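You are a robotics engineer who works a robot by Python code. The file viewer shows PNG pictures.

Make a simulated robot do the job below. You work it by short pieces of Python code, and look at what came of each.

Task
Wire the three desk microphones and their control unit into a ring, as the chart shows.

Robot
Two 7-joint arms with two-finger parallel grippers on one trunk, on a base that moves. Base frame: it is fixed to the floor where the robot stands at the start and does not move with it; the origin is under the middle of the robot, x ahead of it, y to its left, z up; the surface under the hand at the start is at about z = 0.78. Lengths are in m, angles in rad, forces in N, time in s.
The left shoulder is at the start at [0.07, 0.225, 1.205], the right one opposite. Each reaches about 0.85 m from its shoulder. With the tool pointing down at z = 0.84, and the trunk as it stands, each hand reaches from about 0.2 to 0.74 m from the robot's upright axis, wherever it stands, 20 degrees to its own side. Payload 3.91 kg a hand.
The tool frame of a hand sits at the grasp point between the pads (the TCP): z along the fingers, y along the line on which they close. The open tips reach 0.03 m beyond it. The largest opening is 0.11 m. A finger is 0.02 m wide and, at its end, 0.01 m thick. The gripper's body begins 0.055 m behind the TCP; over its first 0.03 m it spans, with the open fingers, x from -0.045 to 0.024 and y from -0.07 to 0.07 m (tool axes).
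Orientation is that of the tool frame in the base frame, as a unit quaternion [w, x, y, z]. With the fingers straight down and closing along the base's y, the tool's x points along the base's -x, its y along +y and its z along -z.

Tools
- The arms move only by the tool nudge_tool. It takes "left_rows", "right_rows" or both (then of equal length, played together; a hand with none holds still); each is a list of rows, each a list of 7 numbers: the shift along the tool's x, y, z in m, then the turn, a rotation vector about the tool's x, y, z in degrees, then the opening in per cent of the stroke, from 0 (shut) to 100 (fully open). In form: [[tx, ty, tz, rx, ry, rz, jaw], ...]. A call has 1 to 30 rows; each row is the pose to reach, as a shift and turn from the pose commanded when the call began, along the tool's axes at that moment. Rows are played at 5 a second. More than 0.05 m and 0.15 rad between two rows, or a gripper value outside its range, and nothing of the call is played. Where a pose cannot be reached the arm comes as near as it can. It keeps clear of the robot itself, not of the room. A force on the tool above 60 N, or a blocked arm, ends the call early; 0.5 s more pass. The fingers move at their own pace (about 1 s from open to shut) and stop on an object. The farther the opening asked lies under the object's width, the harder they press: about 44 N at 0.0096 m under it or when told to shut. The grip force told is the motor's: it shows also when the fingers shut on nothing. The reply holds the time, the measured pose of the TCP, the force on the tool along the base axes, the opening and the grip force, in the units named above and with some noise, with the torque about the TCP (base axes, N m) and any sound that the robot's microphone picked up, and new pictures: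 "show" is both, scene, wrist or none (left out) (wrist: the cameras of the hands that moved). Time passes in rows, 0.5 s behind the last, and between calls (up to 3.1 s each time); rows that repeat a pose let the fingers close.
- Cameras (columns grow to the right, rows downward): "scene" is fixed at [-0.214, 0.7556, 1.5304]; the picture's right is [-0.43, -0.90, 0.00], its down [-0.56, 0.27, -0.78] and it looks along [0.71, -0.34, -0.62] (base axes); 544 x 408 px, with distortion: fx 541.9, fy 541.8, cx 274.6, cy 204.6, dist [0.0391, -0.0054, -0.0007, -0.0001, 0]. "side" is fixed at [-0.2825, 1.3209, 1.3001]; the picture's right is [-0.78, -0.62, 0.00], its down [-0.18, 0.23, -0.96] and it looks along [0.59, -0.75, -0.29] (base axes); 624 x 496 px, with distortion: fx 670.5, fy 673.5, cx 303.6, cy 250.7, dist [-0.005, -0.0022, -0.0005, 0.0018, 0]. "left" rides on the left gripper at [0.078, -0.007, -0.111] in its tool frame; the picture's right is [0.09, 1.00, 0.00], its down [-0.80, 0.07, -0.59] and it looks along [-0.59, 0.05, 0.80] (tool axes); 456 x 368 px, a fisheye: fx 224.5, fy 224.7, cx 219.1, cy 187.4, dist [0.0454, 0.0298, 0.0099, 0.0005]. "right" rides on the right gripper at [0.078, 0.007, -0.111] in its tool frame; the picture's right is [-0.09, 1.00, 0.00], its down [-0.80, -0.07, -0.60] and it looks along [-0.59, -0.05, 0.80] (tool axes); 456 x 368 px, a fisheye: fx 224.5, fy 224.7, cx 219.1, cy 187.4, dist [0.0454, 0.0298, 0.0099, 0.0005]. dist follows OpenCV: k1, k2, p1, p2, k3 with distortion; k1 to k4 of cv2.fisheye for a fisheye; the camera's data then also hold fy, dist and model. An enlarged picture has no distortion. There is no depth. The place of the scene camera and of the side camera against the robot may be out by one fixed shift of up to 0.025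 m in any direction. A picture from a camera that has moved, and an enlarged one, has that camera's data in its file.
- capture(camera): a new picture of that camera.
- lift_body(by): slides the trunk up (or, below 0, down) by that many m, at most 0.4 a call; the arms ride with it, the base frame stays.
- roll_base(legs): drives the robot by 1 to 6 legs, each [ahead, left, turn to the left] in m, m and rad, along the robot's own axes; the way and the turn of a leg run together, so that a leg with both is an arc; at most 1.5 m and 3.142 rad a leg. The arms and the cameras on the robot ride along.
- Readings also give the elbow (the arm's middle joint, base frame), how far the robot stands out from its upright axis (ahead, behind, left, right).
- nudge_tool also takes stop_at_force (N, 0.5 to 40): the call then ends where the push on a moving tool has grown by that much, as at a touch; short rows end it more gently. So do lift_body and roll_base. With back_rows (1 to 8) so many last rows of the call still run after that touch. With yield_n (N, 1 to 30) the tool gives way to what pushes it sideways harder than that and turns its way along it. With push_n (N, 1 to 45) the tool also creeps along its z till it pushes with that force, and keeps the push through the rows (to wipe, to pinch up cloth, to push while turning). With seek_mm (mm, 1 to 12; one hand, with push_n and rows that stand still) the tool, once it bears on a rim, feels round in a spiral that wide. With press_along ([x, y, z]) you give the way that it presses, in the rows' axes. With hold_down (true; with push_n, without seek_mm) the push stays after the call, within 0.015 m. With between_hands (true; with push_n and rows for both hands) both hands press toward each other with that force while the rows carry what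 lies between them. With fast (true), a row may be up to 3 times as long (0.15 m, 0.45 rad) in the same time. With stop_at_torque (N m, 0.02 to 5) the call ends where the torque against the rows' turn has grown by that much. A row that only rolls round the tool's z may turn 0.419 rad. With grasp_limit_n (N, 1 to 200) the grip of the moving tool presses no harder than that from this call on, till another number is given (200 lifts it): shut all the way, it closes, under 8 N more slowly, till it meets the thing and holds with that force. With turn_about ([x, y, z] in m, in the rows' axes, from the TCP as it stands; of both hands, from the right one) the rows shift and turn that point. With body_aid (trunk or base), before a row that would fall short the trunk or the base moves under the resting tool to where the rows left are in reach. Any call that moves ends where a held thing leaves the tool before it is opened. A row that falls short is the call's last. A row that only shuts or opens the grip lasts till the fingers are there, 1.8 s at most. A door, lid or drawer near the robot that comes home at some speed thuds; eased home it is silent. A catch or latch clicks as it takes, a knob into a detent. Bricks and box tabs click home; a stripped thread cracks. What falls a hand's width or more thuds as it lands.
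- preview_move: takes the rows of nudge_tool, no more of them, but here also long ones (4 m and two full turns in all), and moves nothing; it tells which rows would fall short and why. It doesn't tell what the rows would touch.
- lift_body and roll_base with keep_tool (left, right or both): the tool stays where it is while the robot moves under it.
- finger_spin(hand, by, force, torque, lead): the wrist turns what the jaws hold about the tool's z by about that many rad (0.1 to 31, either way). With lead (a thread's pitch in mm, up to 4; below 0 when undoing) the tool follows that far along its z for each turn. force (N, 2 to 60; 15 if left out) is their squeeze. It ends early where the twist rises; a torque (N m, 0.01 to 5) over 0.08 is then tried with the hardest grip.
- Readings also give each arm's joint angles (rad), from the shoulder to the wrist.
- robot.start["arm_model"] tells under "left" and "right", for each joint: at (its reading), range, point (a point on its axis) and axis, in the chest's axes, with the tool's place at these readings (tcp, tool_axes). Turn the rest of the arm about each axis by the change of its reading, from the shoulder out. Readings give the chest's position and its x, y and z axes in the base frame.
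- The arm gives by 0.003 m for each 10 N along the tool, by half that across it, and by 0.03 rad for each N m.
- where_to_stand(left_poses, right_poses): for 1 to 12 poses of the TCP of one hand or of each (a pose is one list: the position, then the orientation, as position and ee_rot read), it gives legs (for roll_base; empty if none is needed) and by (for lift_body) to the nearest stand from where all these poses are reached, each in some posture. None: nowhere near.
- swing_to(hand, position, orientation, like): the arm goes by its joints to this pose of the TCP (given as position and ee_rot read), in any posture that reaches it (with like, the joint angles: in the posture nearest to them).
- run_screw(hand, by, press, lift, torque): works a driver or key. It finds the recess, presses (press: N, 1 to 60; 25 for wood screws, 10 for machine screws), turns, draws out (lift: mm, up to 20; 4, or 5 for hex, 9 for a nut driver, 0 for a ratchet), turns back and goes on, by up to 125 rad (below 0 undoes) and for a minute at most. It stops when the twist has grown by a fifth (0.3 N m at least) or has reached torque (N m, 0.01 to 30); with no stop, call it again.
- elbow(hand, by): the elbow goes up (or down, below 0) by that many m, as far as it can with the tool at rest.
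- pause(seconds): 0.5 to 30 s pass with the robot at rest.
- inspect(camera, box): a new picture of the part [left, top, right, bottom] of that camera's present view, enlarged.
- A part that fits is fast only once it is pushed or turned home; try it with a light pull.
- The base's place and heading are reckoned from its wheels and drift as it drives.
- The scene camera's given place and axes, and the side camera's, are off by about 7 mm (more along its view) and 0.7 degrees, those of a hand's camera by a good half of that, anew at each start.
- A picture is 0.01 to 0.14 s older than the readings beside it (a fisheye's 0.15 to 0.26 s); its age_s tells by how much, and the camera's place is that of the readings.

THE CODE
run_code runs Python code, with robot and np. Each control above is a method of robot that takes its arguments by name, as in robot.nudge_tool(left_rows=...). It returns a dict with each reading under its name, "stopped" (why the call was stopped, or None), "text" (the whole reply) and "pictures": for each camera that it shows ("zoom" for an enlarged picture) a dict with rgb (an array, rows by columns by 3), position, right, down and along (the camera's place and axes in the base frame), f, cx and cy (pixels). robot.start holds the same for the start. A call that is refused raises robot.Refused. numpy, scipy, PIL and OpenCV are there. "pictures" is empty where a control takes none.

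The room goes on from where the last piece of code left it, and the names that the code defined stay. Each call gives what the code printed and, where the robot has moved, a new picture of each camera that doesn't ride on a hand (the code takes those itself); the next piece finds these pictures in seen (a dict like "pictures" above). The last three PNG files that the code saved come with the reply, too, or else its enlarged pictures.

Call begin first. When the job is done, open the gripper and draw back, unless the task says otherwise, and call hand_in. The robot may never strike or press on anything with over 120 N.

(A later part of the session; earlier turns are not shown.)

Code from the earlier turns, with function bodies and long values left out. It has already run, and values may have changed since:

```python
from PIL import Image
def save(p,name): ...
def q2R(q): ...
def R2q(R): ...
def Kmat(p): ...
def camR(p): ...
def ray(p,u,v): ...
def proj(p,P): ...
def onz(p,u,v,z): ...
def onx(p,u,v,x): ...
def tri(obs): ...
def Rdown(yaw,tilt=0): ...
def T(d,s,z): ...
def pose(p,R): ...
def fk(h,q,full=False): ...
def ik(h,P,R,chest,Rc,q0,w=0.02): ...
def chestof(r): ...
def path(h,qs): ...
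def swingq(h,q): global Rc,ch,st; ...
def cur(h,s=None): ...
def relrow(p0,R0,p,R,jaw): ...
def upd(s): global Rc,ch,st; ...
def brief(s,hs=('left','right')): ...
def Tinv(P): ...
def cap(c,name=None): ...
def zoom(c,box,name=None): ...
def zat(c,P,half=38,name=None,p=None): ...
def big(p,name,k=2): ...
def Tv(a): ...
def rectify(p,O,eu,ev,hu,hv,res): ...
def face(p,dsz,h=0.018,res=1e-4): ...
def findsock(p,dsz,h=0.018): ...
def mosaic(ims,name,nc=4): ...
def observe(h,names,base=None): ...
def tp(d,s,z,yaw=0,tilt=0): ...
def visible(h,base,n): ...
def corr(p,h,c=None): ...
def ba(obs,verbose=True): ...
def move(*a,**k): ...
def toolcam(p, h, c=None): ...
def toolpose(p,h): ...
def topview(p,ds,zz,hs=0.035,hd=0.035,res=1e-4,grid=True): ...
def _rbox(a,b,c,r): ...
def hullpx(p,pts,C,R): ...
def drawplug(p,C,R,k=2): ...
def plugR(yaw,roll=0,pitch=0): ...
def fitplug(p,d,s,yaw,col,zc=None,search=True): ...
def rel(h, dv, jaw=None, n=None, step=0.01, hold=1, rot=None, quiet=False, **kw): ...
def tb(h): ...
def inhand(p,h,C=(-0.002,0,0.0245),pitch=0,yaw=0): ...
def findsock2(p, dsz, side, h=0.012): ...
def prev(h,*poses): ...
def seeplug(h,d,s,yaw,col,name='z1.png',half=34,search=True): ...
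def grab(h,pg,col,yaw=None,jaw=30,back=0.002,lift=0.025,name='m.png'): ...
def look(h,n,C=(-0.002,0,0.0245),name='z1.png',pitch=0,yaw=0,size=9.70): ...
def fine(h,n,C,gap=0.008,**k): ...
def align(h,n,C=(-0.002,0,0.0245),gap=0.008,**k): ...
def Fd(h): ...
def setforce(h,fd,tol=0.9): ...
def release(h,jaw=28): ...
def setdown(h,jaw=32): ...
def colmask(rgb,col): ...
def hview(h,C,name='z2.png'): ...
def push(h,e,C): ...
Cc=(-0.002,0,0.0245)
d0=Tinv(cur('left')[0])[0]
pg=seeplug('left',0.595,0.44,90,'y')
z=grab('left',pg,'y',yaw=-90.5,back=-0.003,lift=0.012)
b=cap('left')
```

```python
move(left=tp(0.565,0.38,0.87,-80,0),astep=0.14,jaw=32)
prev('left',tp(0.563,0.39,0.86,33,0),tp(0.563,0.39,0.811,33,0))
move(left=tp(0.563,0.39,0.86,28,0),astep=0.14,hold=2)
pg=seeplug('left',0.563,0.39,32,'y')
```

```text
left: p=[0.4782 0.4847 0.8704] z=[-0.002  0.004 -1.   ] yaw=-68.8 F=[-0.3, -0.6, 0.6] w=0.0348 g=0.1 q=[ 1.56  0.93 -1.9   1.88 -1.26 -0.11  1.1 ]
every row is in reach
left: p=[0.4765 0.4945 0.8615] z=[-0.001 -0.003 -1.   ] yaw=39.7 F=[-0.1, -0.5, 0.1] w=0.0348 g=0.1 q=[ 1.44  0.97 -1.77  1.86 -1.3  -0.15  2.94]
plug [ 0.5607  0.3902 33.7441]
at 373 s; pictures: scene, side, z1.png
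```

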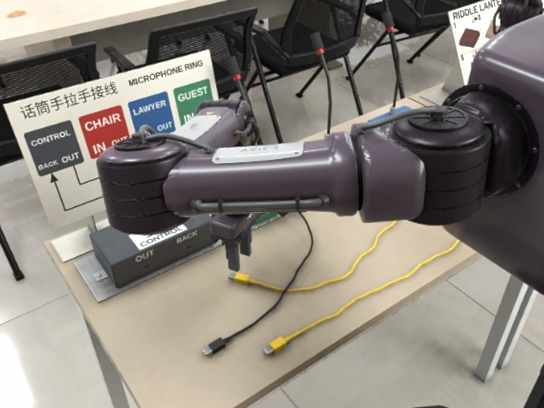

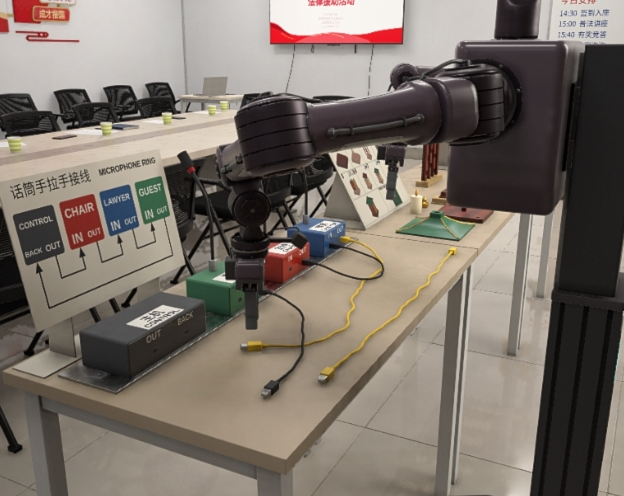

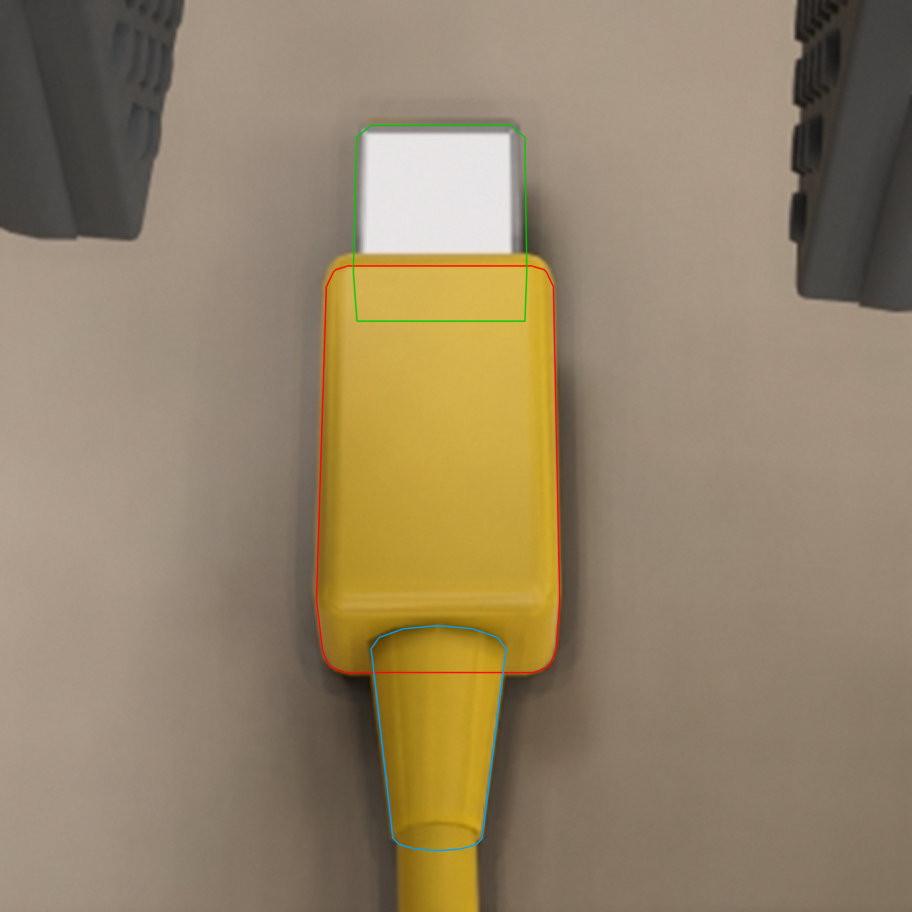

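```python
z=grab('left',pg,'y',yaw=32,back=0.0015)
move(left=tp(0.61,0.33,0.837,5,0),step=0.012,astep=0.08)
move(left=tp(0.628,0.2576,0.836,0,0),step=0.012,astep=0.08)
Cc=(-0.0022,0.0002,0.0251)
e=align('left','G IN',C=Cc)
```

```text
left dsz [0.559  0.3898 0.8099] ypr [31.8 -0.4 -0. ] F [-0.6 -0.1  1.6] M [-0.01 -0.01  0.01] w 0.0326 g 0.3 stopped in row 12 (left hand): the force on the tool changed by as much as was asked 
plug [ 0.5603  0.389  34.1045] corr [-0.0008  0.0014]
left dsz [0.5591 0.3891 0.8372] ypr [31.8 -0.4 -0. ] F [-0.   0.4 -1.1] M [ 0.02 -0.01  0.01] w 0.0147 g 43.6  
left: p=[0.532  0.4449 0.8372] z=[-0.002 -0.    -1.   ] yaw=16.7 F=[-1.0, 0.1, -0.3] w=0.0147 g=44.2 q=[ 1.41  0.7  -1.78  1.62 -1.26 -0.14  2.57]
left: p=[0.5658 0.3774 0.8334] z=[-0.     0.002 -1.   ] yaw=11.3 F=[0.0, -0.6, -0.2] w=0.0147 g=44.0 q=[ 1.39  0.48 -1.76  1.47 -1.28 -0.13  2.56]
left dsz [0.6382 0.258  0.8358] ypr [ 0.2 -0.   0.2] F [-0.2  0.  -0.3] M [-0.03 -0.03  0.  ] w 0.0147 g 44.1  
tip [0.6635 0.2591 0.8121] | sock [0.6742 0.2581 0.8102] [47.95  9.72] diff mm [10.7 -1.  -1.9] (plane only [11.  -0.9 -2.2] )
tip [0.6662 0.2566 0.811 ] | sock [0.6748 0.2569 0.8109] [42.11  9.67] diff mm [ 8.6  0.3 -0.1] (plane only [8.3 0.3 0.3] )
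at 387 s; pictures: scene, side, m.png, z1.png
```

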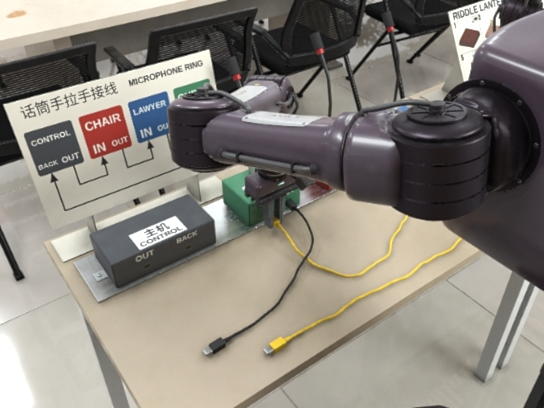

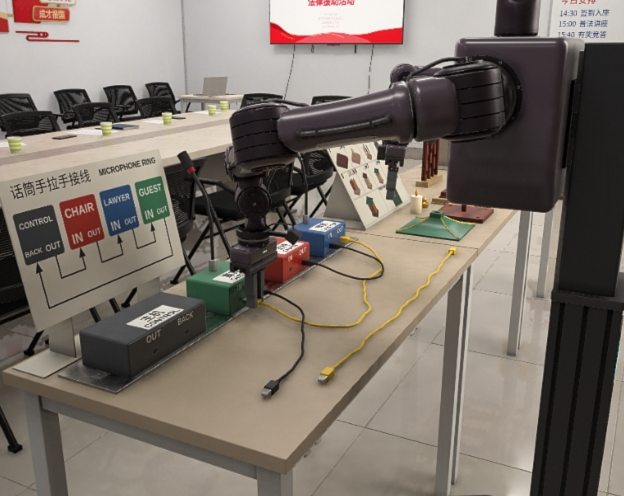

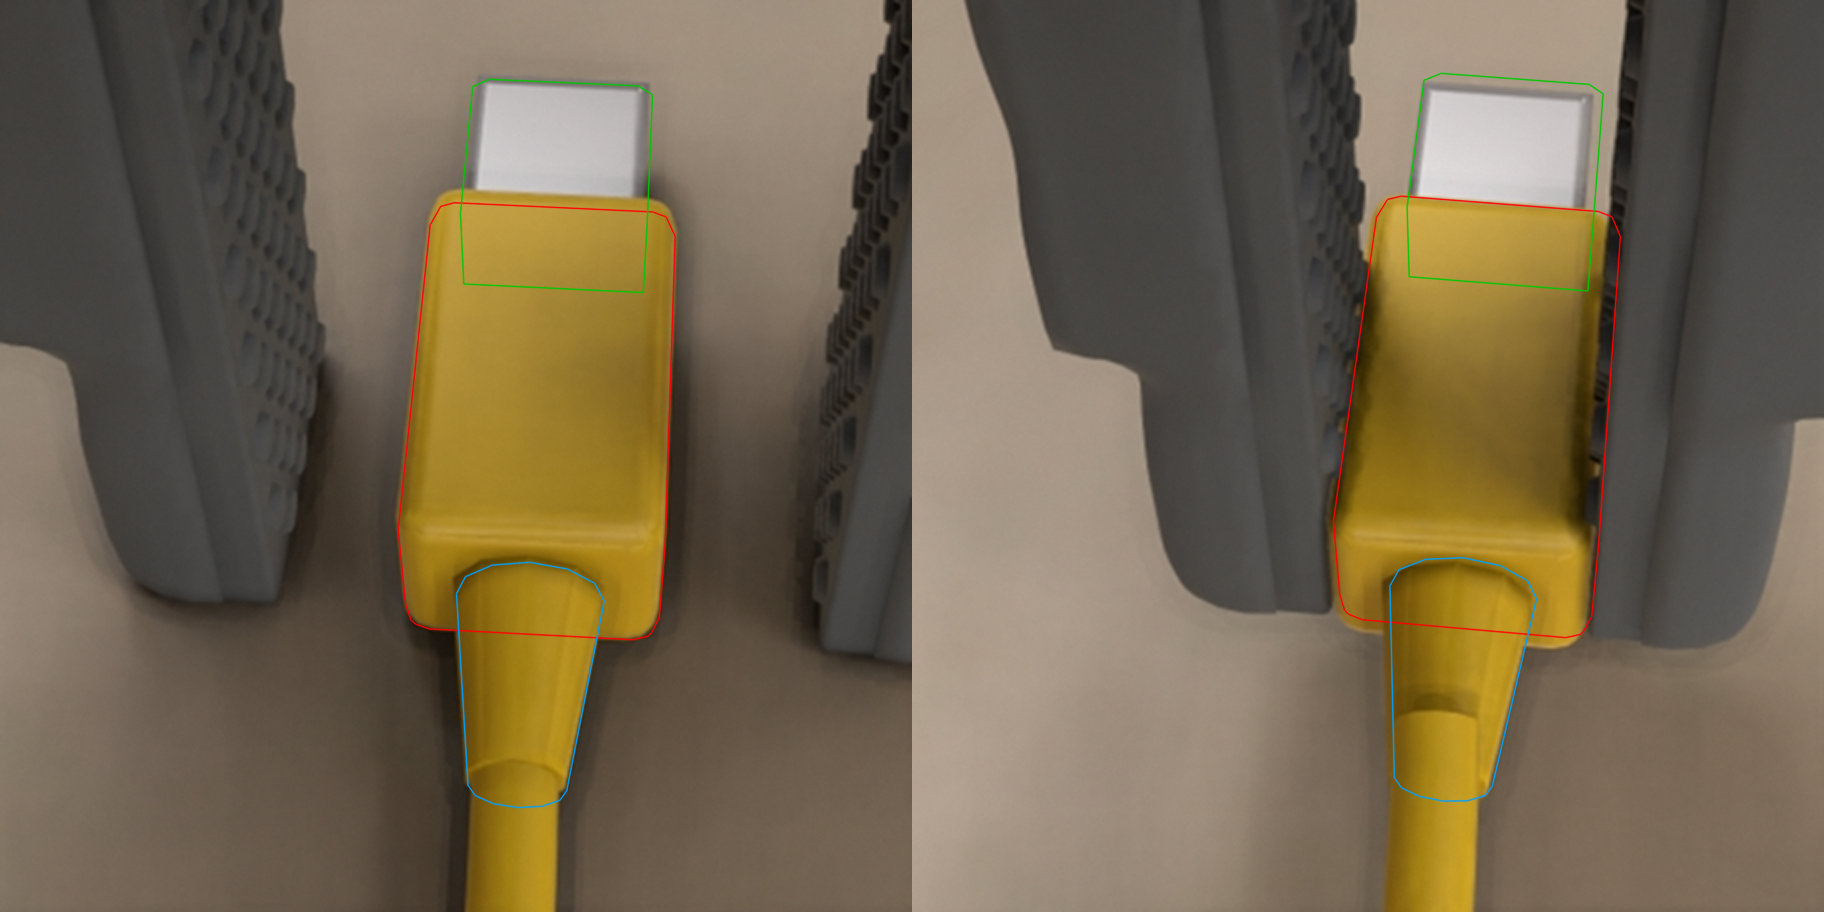

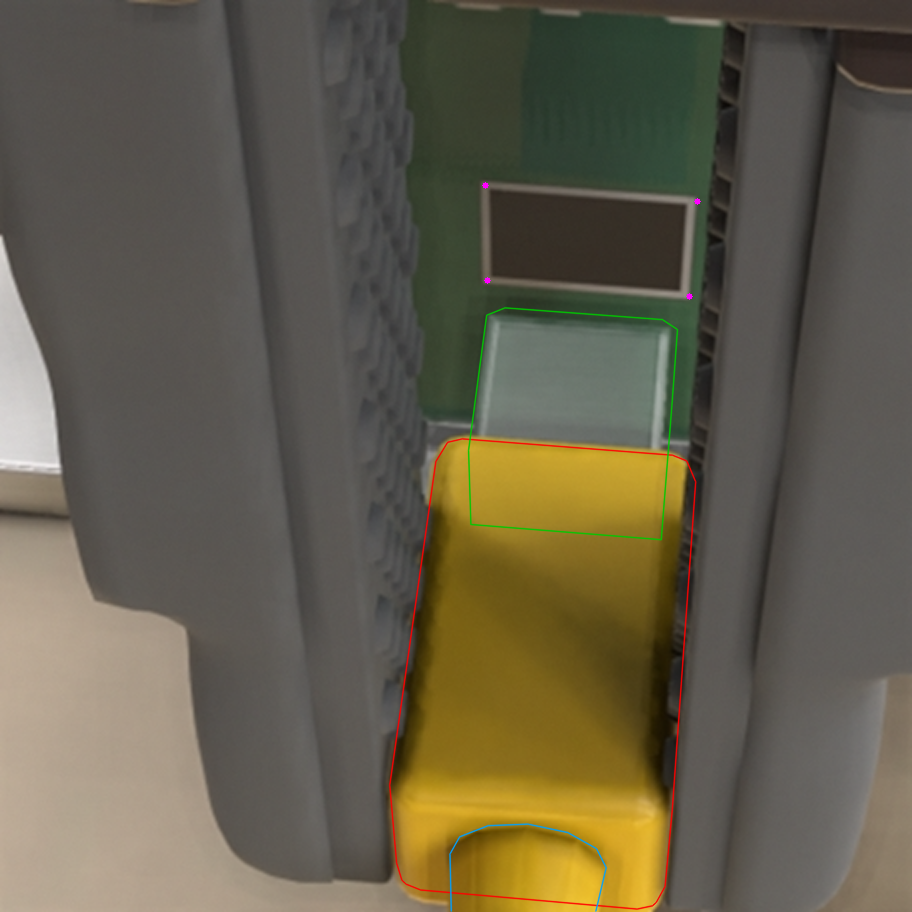

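```python
rel('left',[0,0.0004,0.0002],hold=2,quiet=True)
ok=push('left',e,Cc); print(ok)
```

```text
left dsz [0.6485 0.2564 0.8364] ypr [ 0.2 -0.1  0.2] F [-1.3  1.3  2.4] M [ 0.04 -0.07  0.06] w 0.0147 g 43.8 stopped in row 11 (left hand): the force on the tool changed by as much as was asked 
depth mm 0.12332305977325042
False
at 391 s; pictures: scene, side, z2.png
```

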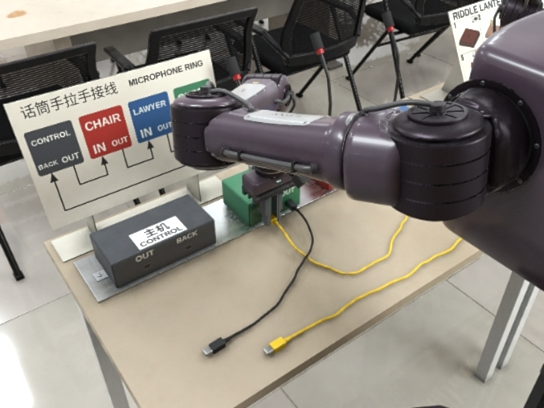

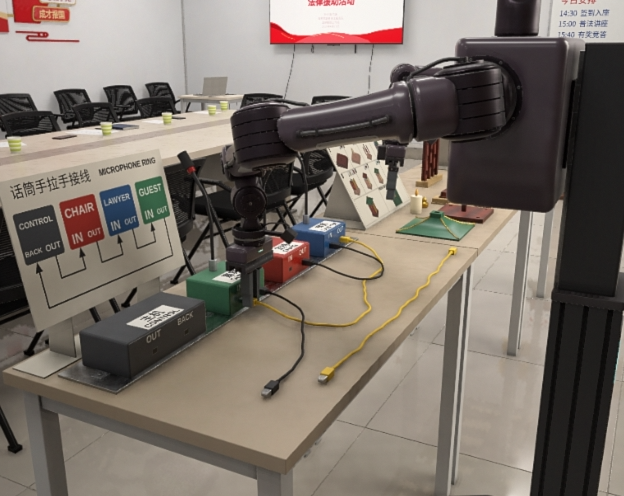

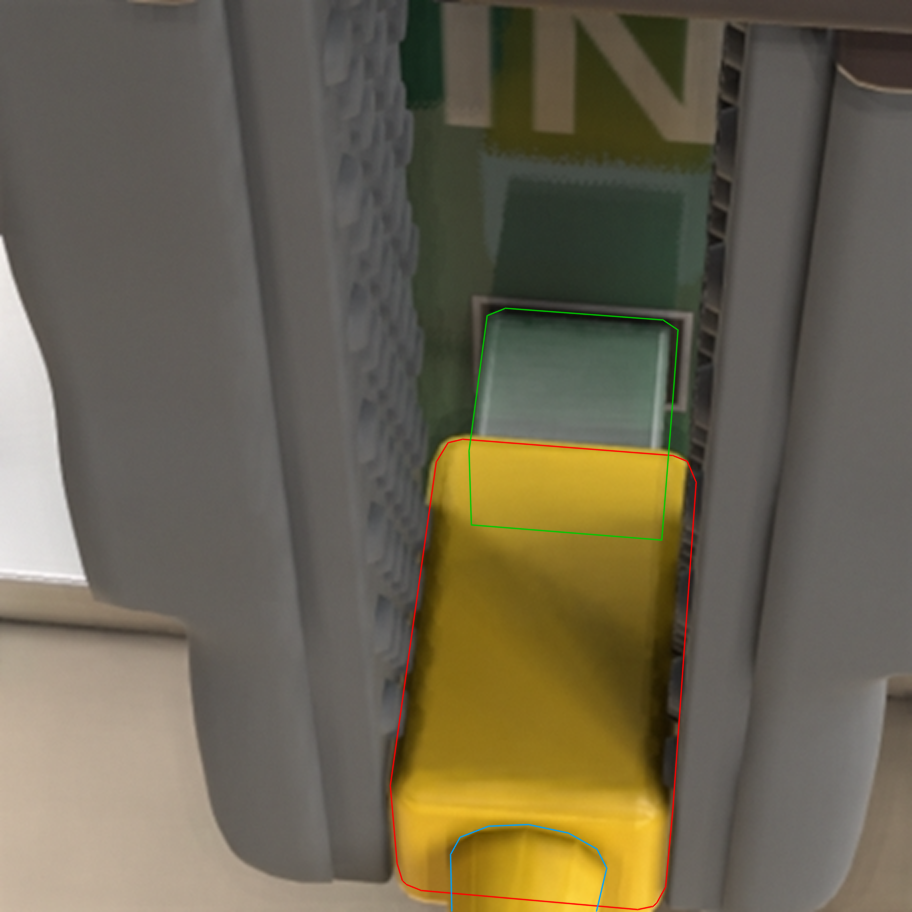

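```python
rel('left',[-0.0003,-0.0004,0.0008],hold=3)
ok=push('left',np.array([0.0005,0,0]),Cc); print(ok)
```

```text
left dsz [0.648  0.2574 0.8366] ypr [ 0.2 -0.   0.2] F [-0.4  0.3  0. ] M [0. 0. 0.] w 0.0147 g 44.0  
left dsz [0.6587 0.2559 0.8358] ypr [-0.1  0.6 -0.1] F [1.9 1.3 0.5] M [ 0.03 -0.07  0.  ] w 0.0147 g 43.8 stopped in row 16 (left hand): the force on the tool changed by as much as was asked 
depth mm 10.223787572241905
left dsz [0.6612 0.2578 0.8367] ypr [-0.3  1.4  0. ] F [-12.4  -0.1   4.7] M [ 0.01  0.17 -0.02] w 0.0147 g 44.3  ['heard: snap']
depth mm 12.738866846537078
True
at 399 s; pictures: scene, side, z2.png
```

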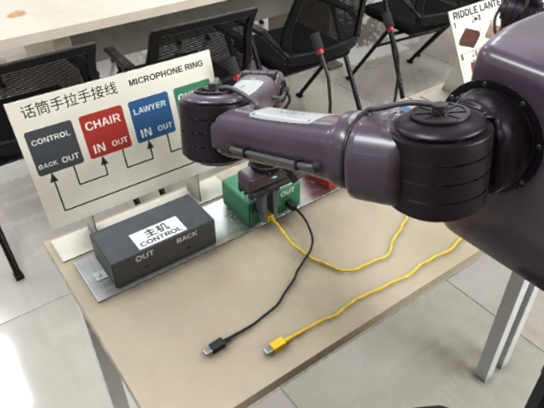

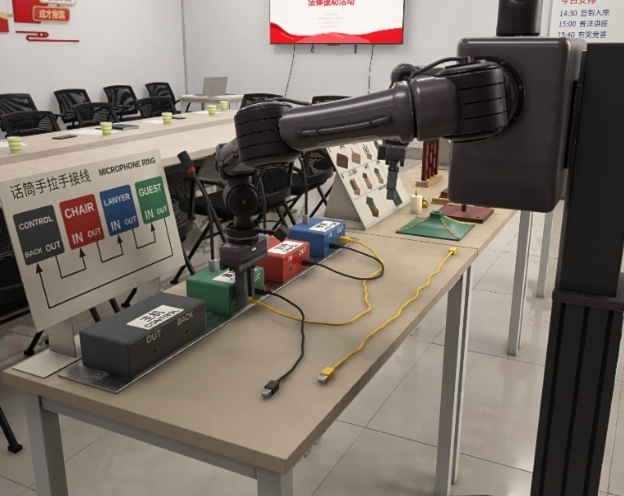

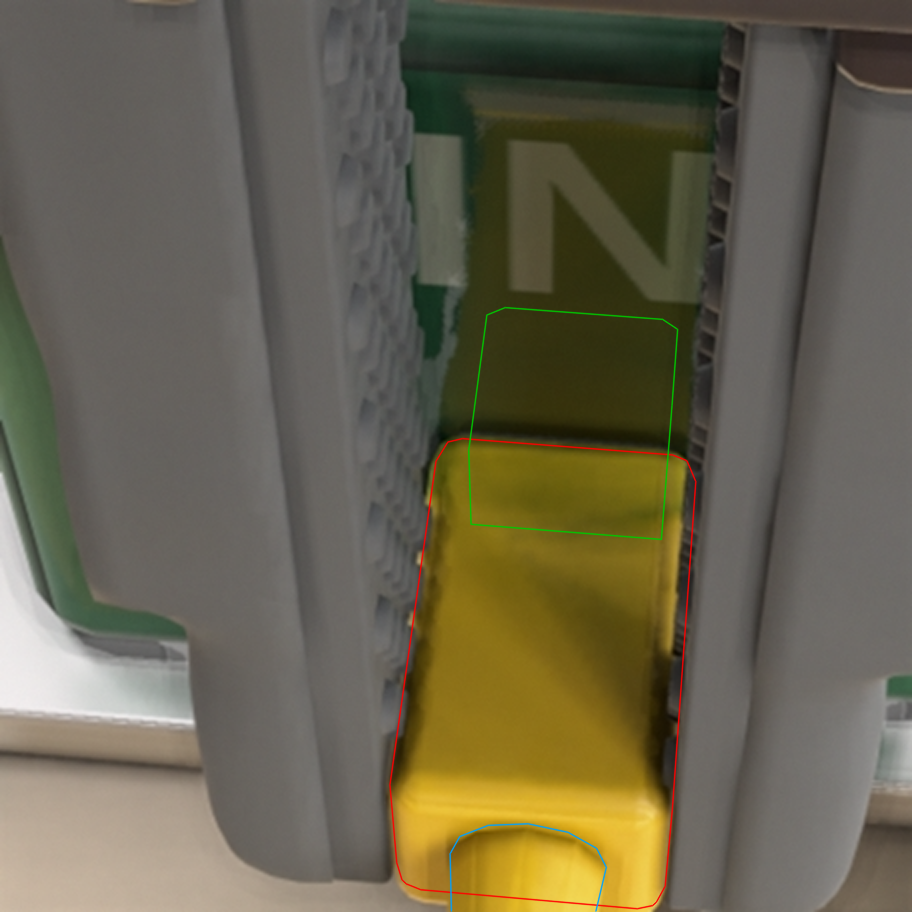

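```python
release('left')
z=zat('left',Tv([0.66,0.225,0.81]),half=60); big(z['rgb'][::-1,::-1],'z2.png')
move(left=tp(0.52,0.47,0.93,-70,0),jaw=100)
b=cap('left'); Image.fromarray(topview(corr(b,'left'),(0.52,0.45),0.787,hs=0.25,hd=0.2,res=5e-4)).save('t.png')
```

```text
left dsz [0.6609 0.2577 0.8364] ypr [ 0.   0.6 -0.2] F [-0.4  0.8  1.7] M [-0.   -0.05 -0.01] w 0.0147 g 44.0  
left dsz [0.6609 0.2576 0.8364] ypr [ 0.   0.6 -0.1] F [ 1.7 -0.  -0.2] M [-0.03 -0.1   0.01] w 0.0147 g 43.9  
moved under pull mm -0.019866933079537574
left dsz [0.6609 0.2576 0.8365] ypr [ 0.   0.7 -0. ] F [-0.4  0.5 -2. ] M [ 0.04 -0.02  0.  ] w 0.0147 g 43.9  
left dsz [0.6598 0.2566 0.8867] ypr [ 0.   0.8 -0.1] F [ 0.7 -1.   0.2] M [ 0.02 -0.01  0.01] w 0.031 g 0.0  
left: p=[0.4156 0.5646 0.9297] z=[ 0.002 -0.001 -1.   ] yaw=-58.6 F=[-0.2, -0.4, 0.1] w=0.1097 g=0.0 q=[ 1.91  1.29 -2.1   2.08 -1.34 -0.02  1.11]
at 412 s; pictures: scene, side, z2.png, t.png
```

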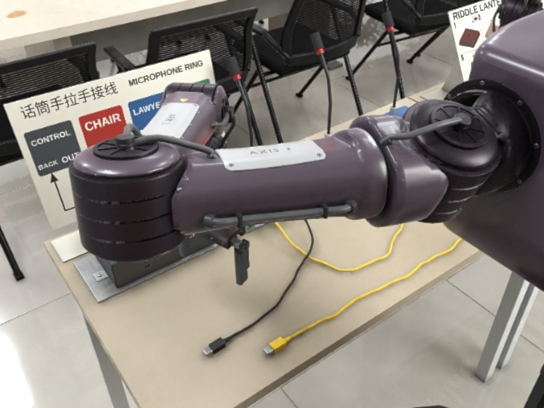

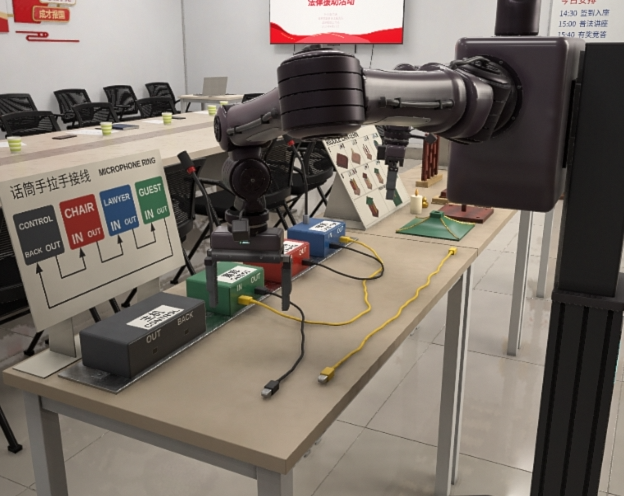

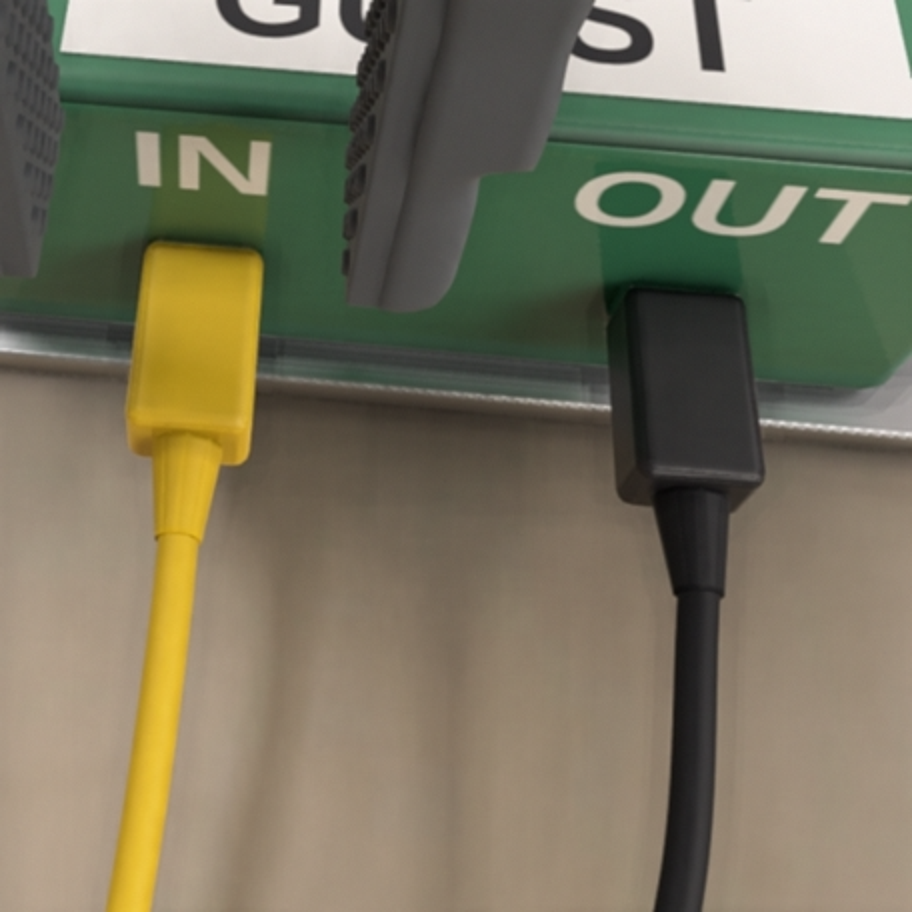

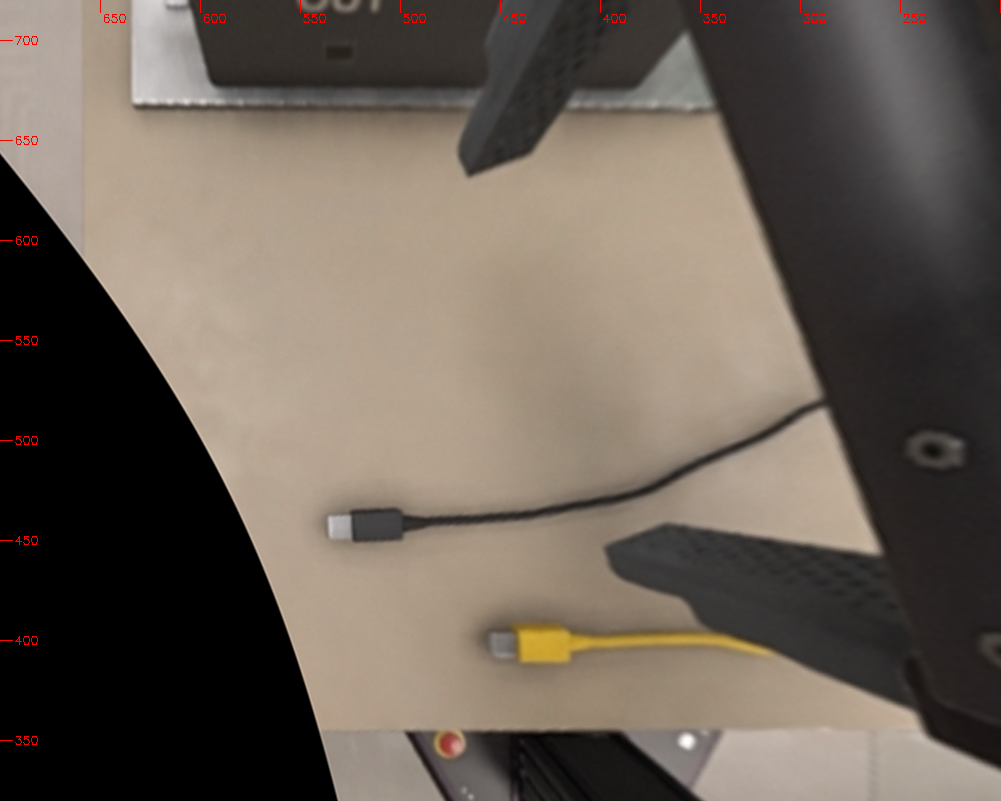

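```python
prev('left',tp(0.458,0.512,0.86,-88,0),tp(0.458,0.512,0.811,-88,0),tp(0.59,0.44,0.82,-190,0))
move(left=tp(0.458,0.512,0.86,-88,0),jaw=32,hold=2)
pg=seeplug('left',0.458,0.512,92,'k')
assert np.hypot(pg[0]-0.458,pg[1]-0.512)<0.008 and abs(pg[2]-92)<6
z=grab('left',pg,'k',yaw=pg[2]-180,back=-0.002,lift=0.012)
move(left=tp(0.54,0.49,0.824,-135,0),step=0.012,astep=0.07)
move(left=tp(0.595,0.43,0.824,-190,0),step=0.012,astep=0.07)
setdown('left',jaw=45)
b=cap('left'); Image.fromarray(topview(corr(b,'left'),(0.55,0.4),0.787,hs=0.2,hd=0.15,res=4e-4)).save('t.png')
```

```text
every row is in reach
left: p=[0.3459 0.5926 0.8593] z=[ 0.002  0.003 -1.   ] yaw=-76.5 F=[-0.1, -0.4, 0.3] w=0.0355 g=0.0 q=[ 1.77  1.52 -2.2   2.11 -1.19 -0.21  0.59]
plug [ 0.457   0.5106 91.8037]
left dsz [0.4567 0.5116 0.8098] ypr [-88.2   0.2   0. ] F [ 0.2 -1.4  1.3] M [-0.02  0.06  0.02] w 0.0323 g 0.1 stopped in row 11 (left hand): the force on the tool changed by as much as was asked 
plug [ 0.4573  0.5115 92.2188] corr [ 0.0004 -0.0015]
left dsz [0.4546 0.5117 0.8246] ypr [-87.8   0.3   0. ] F [ 0.3  0.3 -0.6] M [-0.01  0.    0.01] w 0.0145 g 44.1  
left: p=[0.4328 0.5861 0.8231] z=[ 0.001 -0.006 -1.   ] yaw=-123.5 F=[-0.2, 0.3, -0.3] w=0.0145 g=44.1 q=[ 1.6   1.18 -2.1   1.83 -1.07 -0.11 -0.18]
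left: p=[0.4962 0.539  0.8245] z=[ 0.004  0.002 -1.   ] yaw=-178.7 F=[-0.6, 0.3, -0.3] w=0.0145 g=43.8 q=[ 1.61  0.91 -2.12  1.69 -1.05 -0.04 -0.99]
left dsz [0.5953 0.4296 0.8109] ypr [169.8   0.1   0. ] F [-0.3 -0.5 -0.6] M [0.04 0.03 0.01] w 0.0145 g 43.7 stopped in row 4 (left hand): the force on the tool changed by as much as was asked 
left dsz [0.5958 0.4315 0.8736] ypr [169.8   0.1   0. ] F [-0.4  0.1  0. ] M [ 0.03 -0.03  0.  ] w 0.0498 g 0.0
at 434 s; pictures: scene, side, z1.png, m.png, t.png
```

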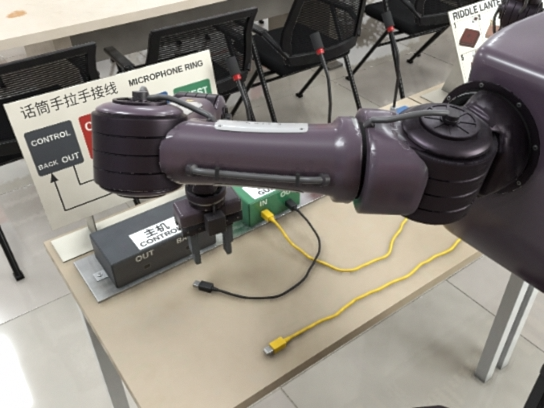

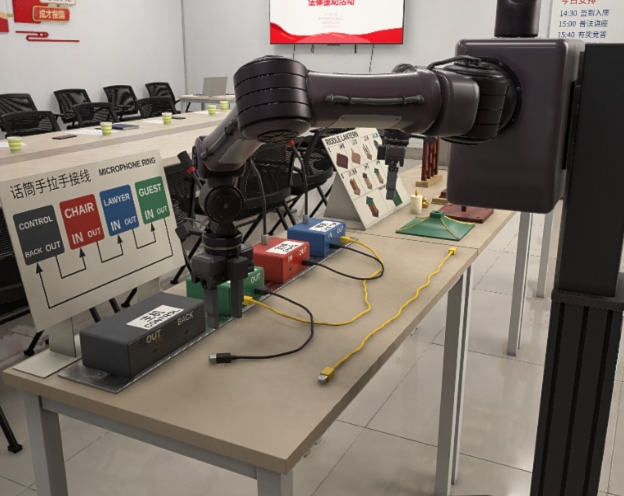

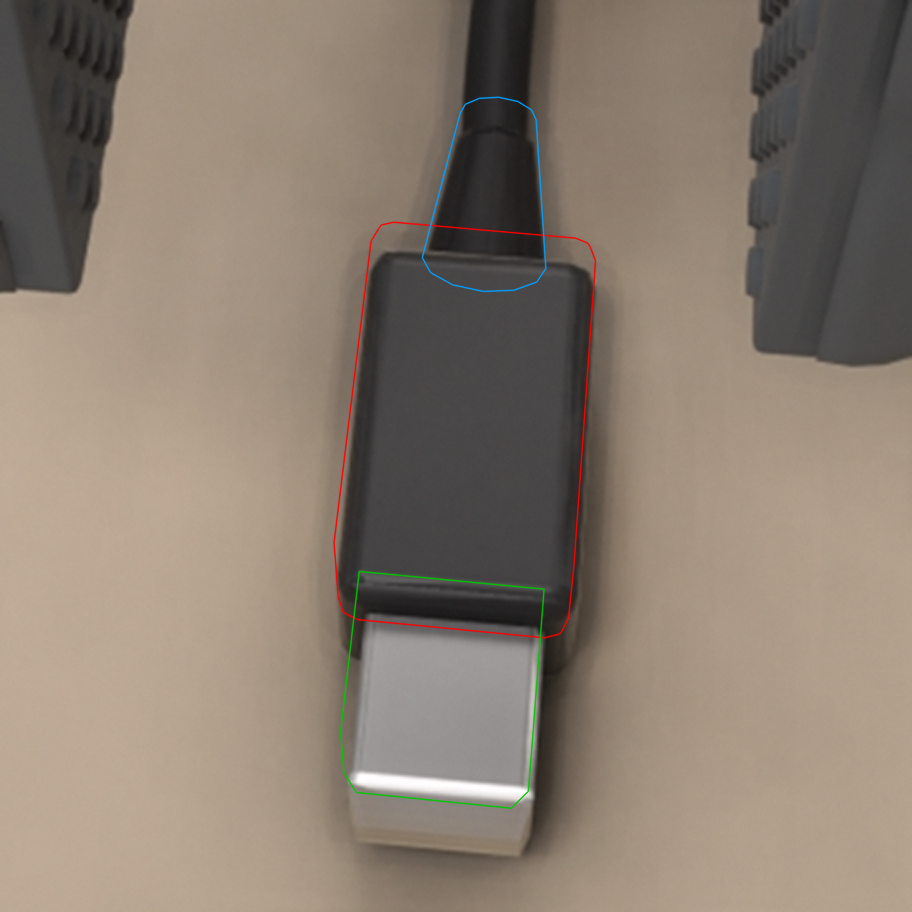

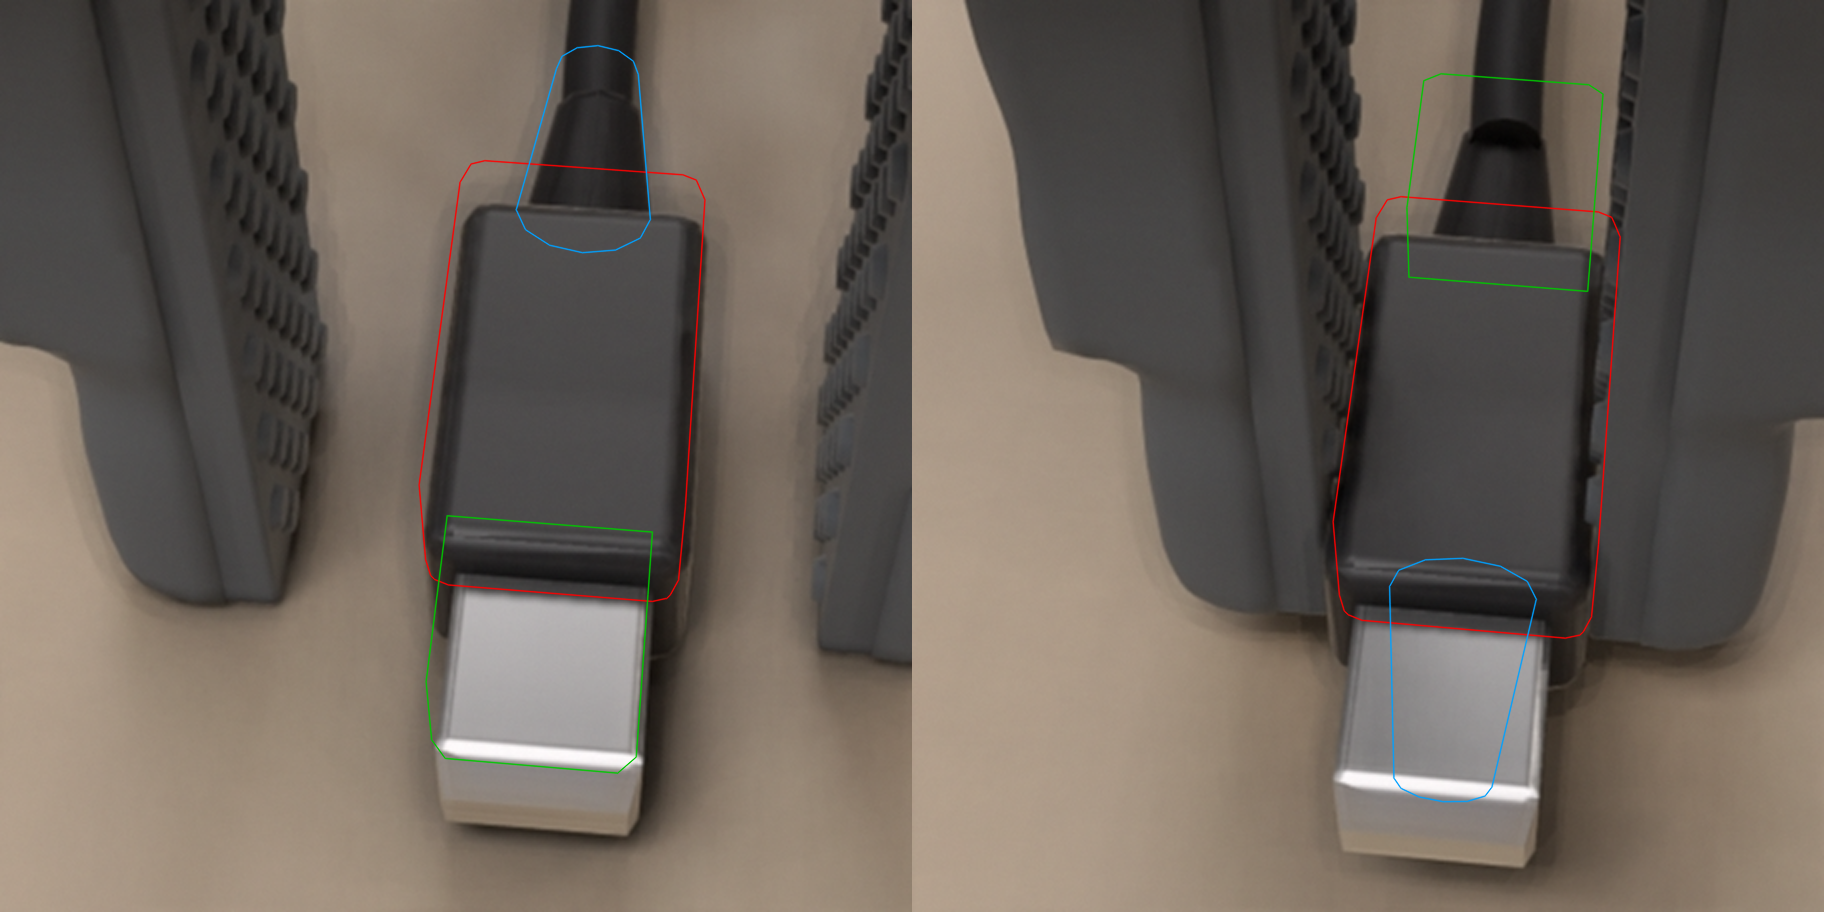

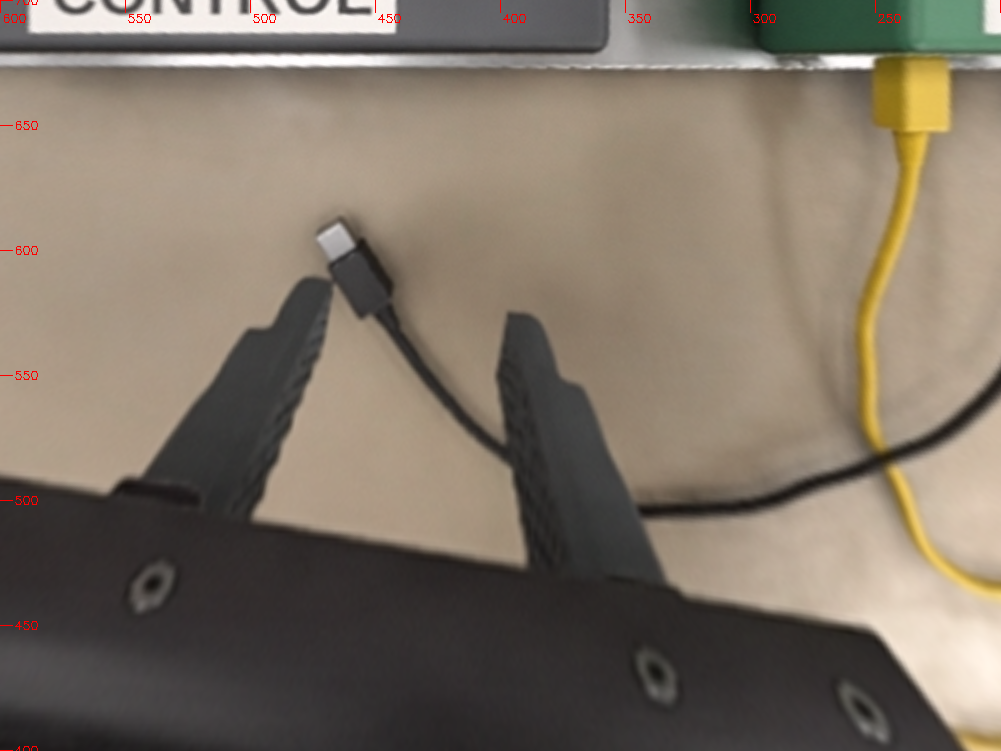

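```python
move(left=tp(0.59,0.45,0.87,-80,0),astep=0.14,jaw=32)
move(left=tp(0.588,0.456,0.86,31,0),astep=0.14,hold=2)
pg=seeplug('left',0.588,0.456,32,'k',name='z3.png')
assert np.hypot(pg[0]-0.588,pg[1]-0.456)<0.008 and abs(pg[2]-32)<7
z=grab('left',pg,'k',back=0.002)
move(left=tp(0.625,0.441,0.837,0,0),step=0.012,astep=0.08)
Cc=(-0.0026,0.0002,0.0258)
e=align('left','C BACK',C=Cc)
```

```text
left: p=[0.4888 0.5554 0.8688] z=[-0.004  0.001 -1.   ] yaw=-68.8 F=[-0.8, -0.9, 0.1] w=0.0346 g=0.0 q=[ 1.52  1.03 -1.85  1.74 -1.26 -0.08  0.87]
left: p=[0.4863 0.5646 0.8611] z=[-0.003  0.001 -1.   ] yaw=42.6 F=[0.4, -0.3, 0.2] w=0.0346 g=0.0 q=[ 1.43  1.07 -1.72  1.72 -1.3  -0.11  2.76]
plug [ 0.5841  0.4587 35.0128]
left dsz [0.5812 0.4544 0.8093] ypr [35.  -0.1 -0.4] F [-0.3 -0.1  2.1] M [ 0.01  0.08 -0.02] w 0.0328 g 0.1 stopped in row 10 (left hand): the force on the tool changed by as much as was asked 
plug [ 0.5825  0.4567 35.2817] corr [-0.0008  0.001 ]
left dsz [0.582  0.4558 0.8359] ypr [34.4  0.1 -0.2] F [-0.2 -0.8  0.2] M [ 0.03 -0.01 -0.02] w 0.0153 g 44.3  
left: p=[0.524  0.5567 0.8371] z=[ 0.005  0.007 -1.   ] yaw=11.4 F=[0.3, 1.0, 0.3] w=0.0153 g=43.6 q=[ 1.42  0.92 -1.78  1.55 -1.24 -0.1   2.2 ]
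left dsz [0.6419 0.4409 0.8371] ypr [0. 0. 0.] F [-1.   0.2  0.2] M [ 0.01 -0.   -0.01] w 0.0153 g 44.1  
tip [0.6677 0.4416 0.8105] | sock [0.6748 0.4408 0.8095] [42.69  9.9 ] diff mm [ 7.1 -0.8 -1. ] (plane only [ 9.5 -0.6 -3.8] )
tip [0.6676 0.4425 0.8106] | sock [0.6753 0.4419 0.8104] [50.37  9.86] diff mm [ 7.7 -0.5 -0.2] (plane only [ 9.6 -0.4 -2.5] )
tip [0.6677 0.4419 0.8086] | sock [0.6749 0.4408 0.8097] [50.04  9.9 ] diff mm [ 7.2 -1.1  1.1] (plane only [ 9.6 -1.  -1.7] )
tip [0.6663 0.4397 0.8099] | sock [0.6754 0.4394 0.8105] [51.2   9.85] diff mm [ 9.1 -0.3  0.6] (plane only [10.9 -0.2 -1.5] )
at 455 s; pictures: scene, side, z3.png, m.png, z1.png
```

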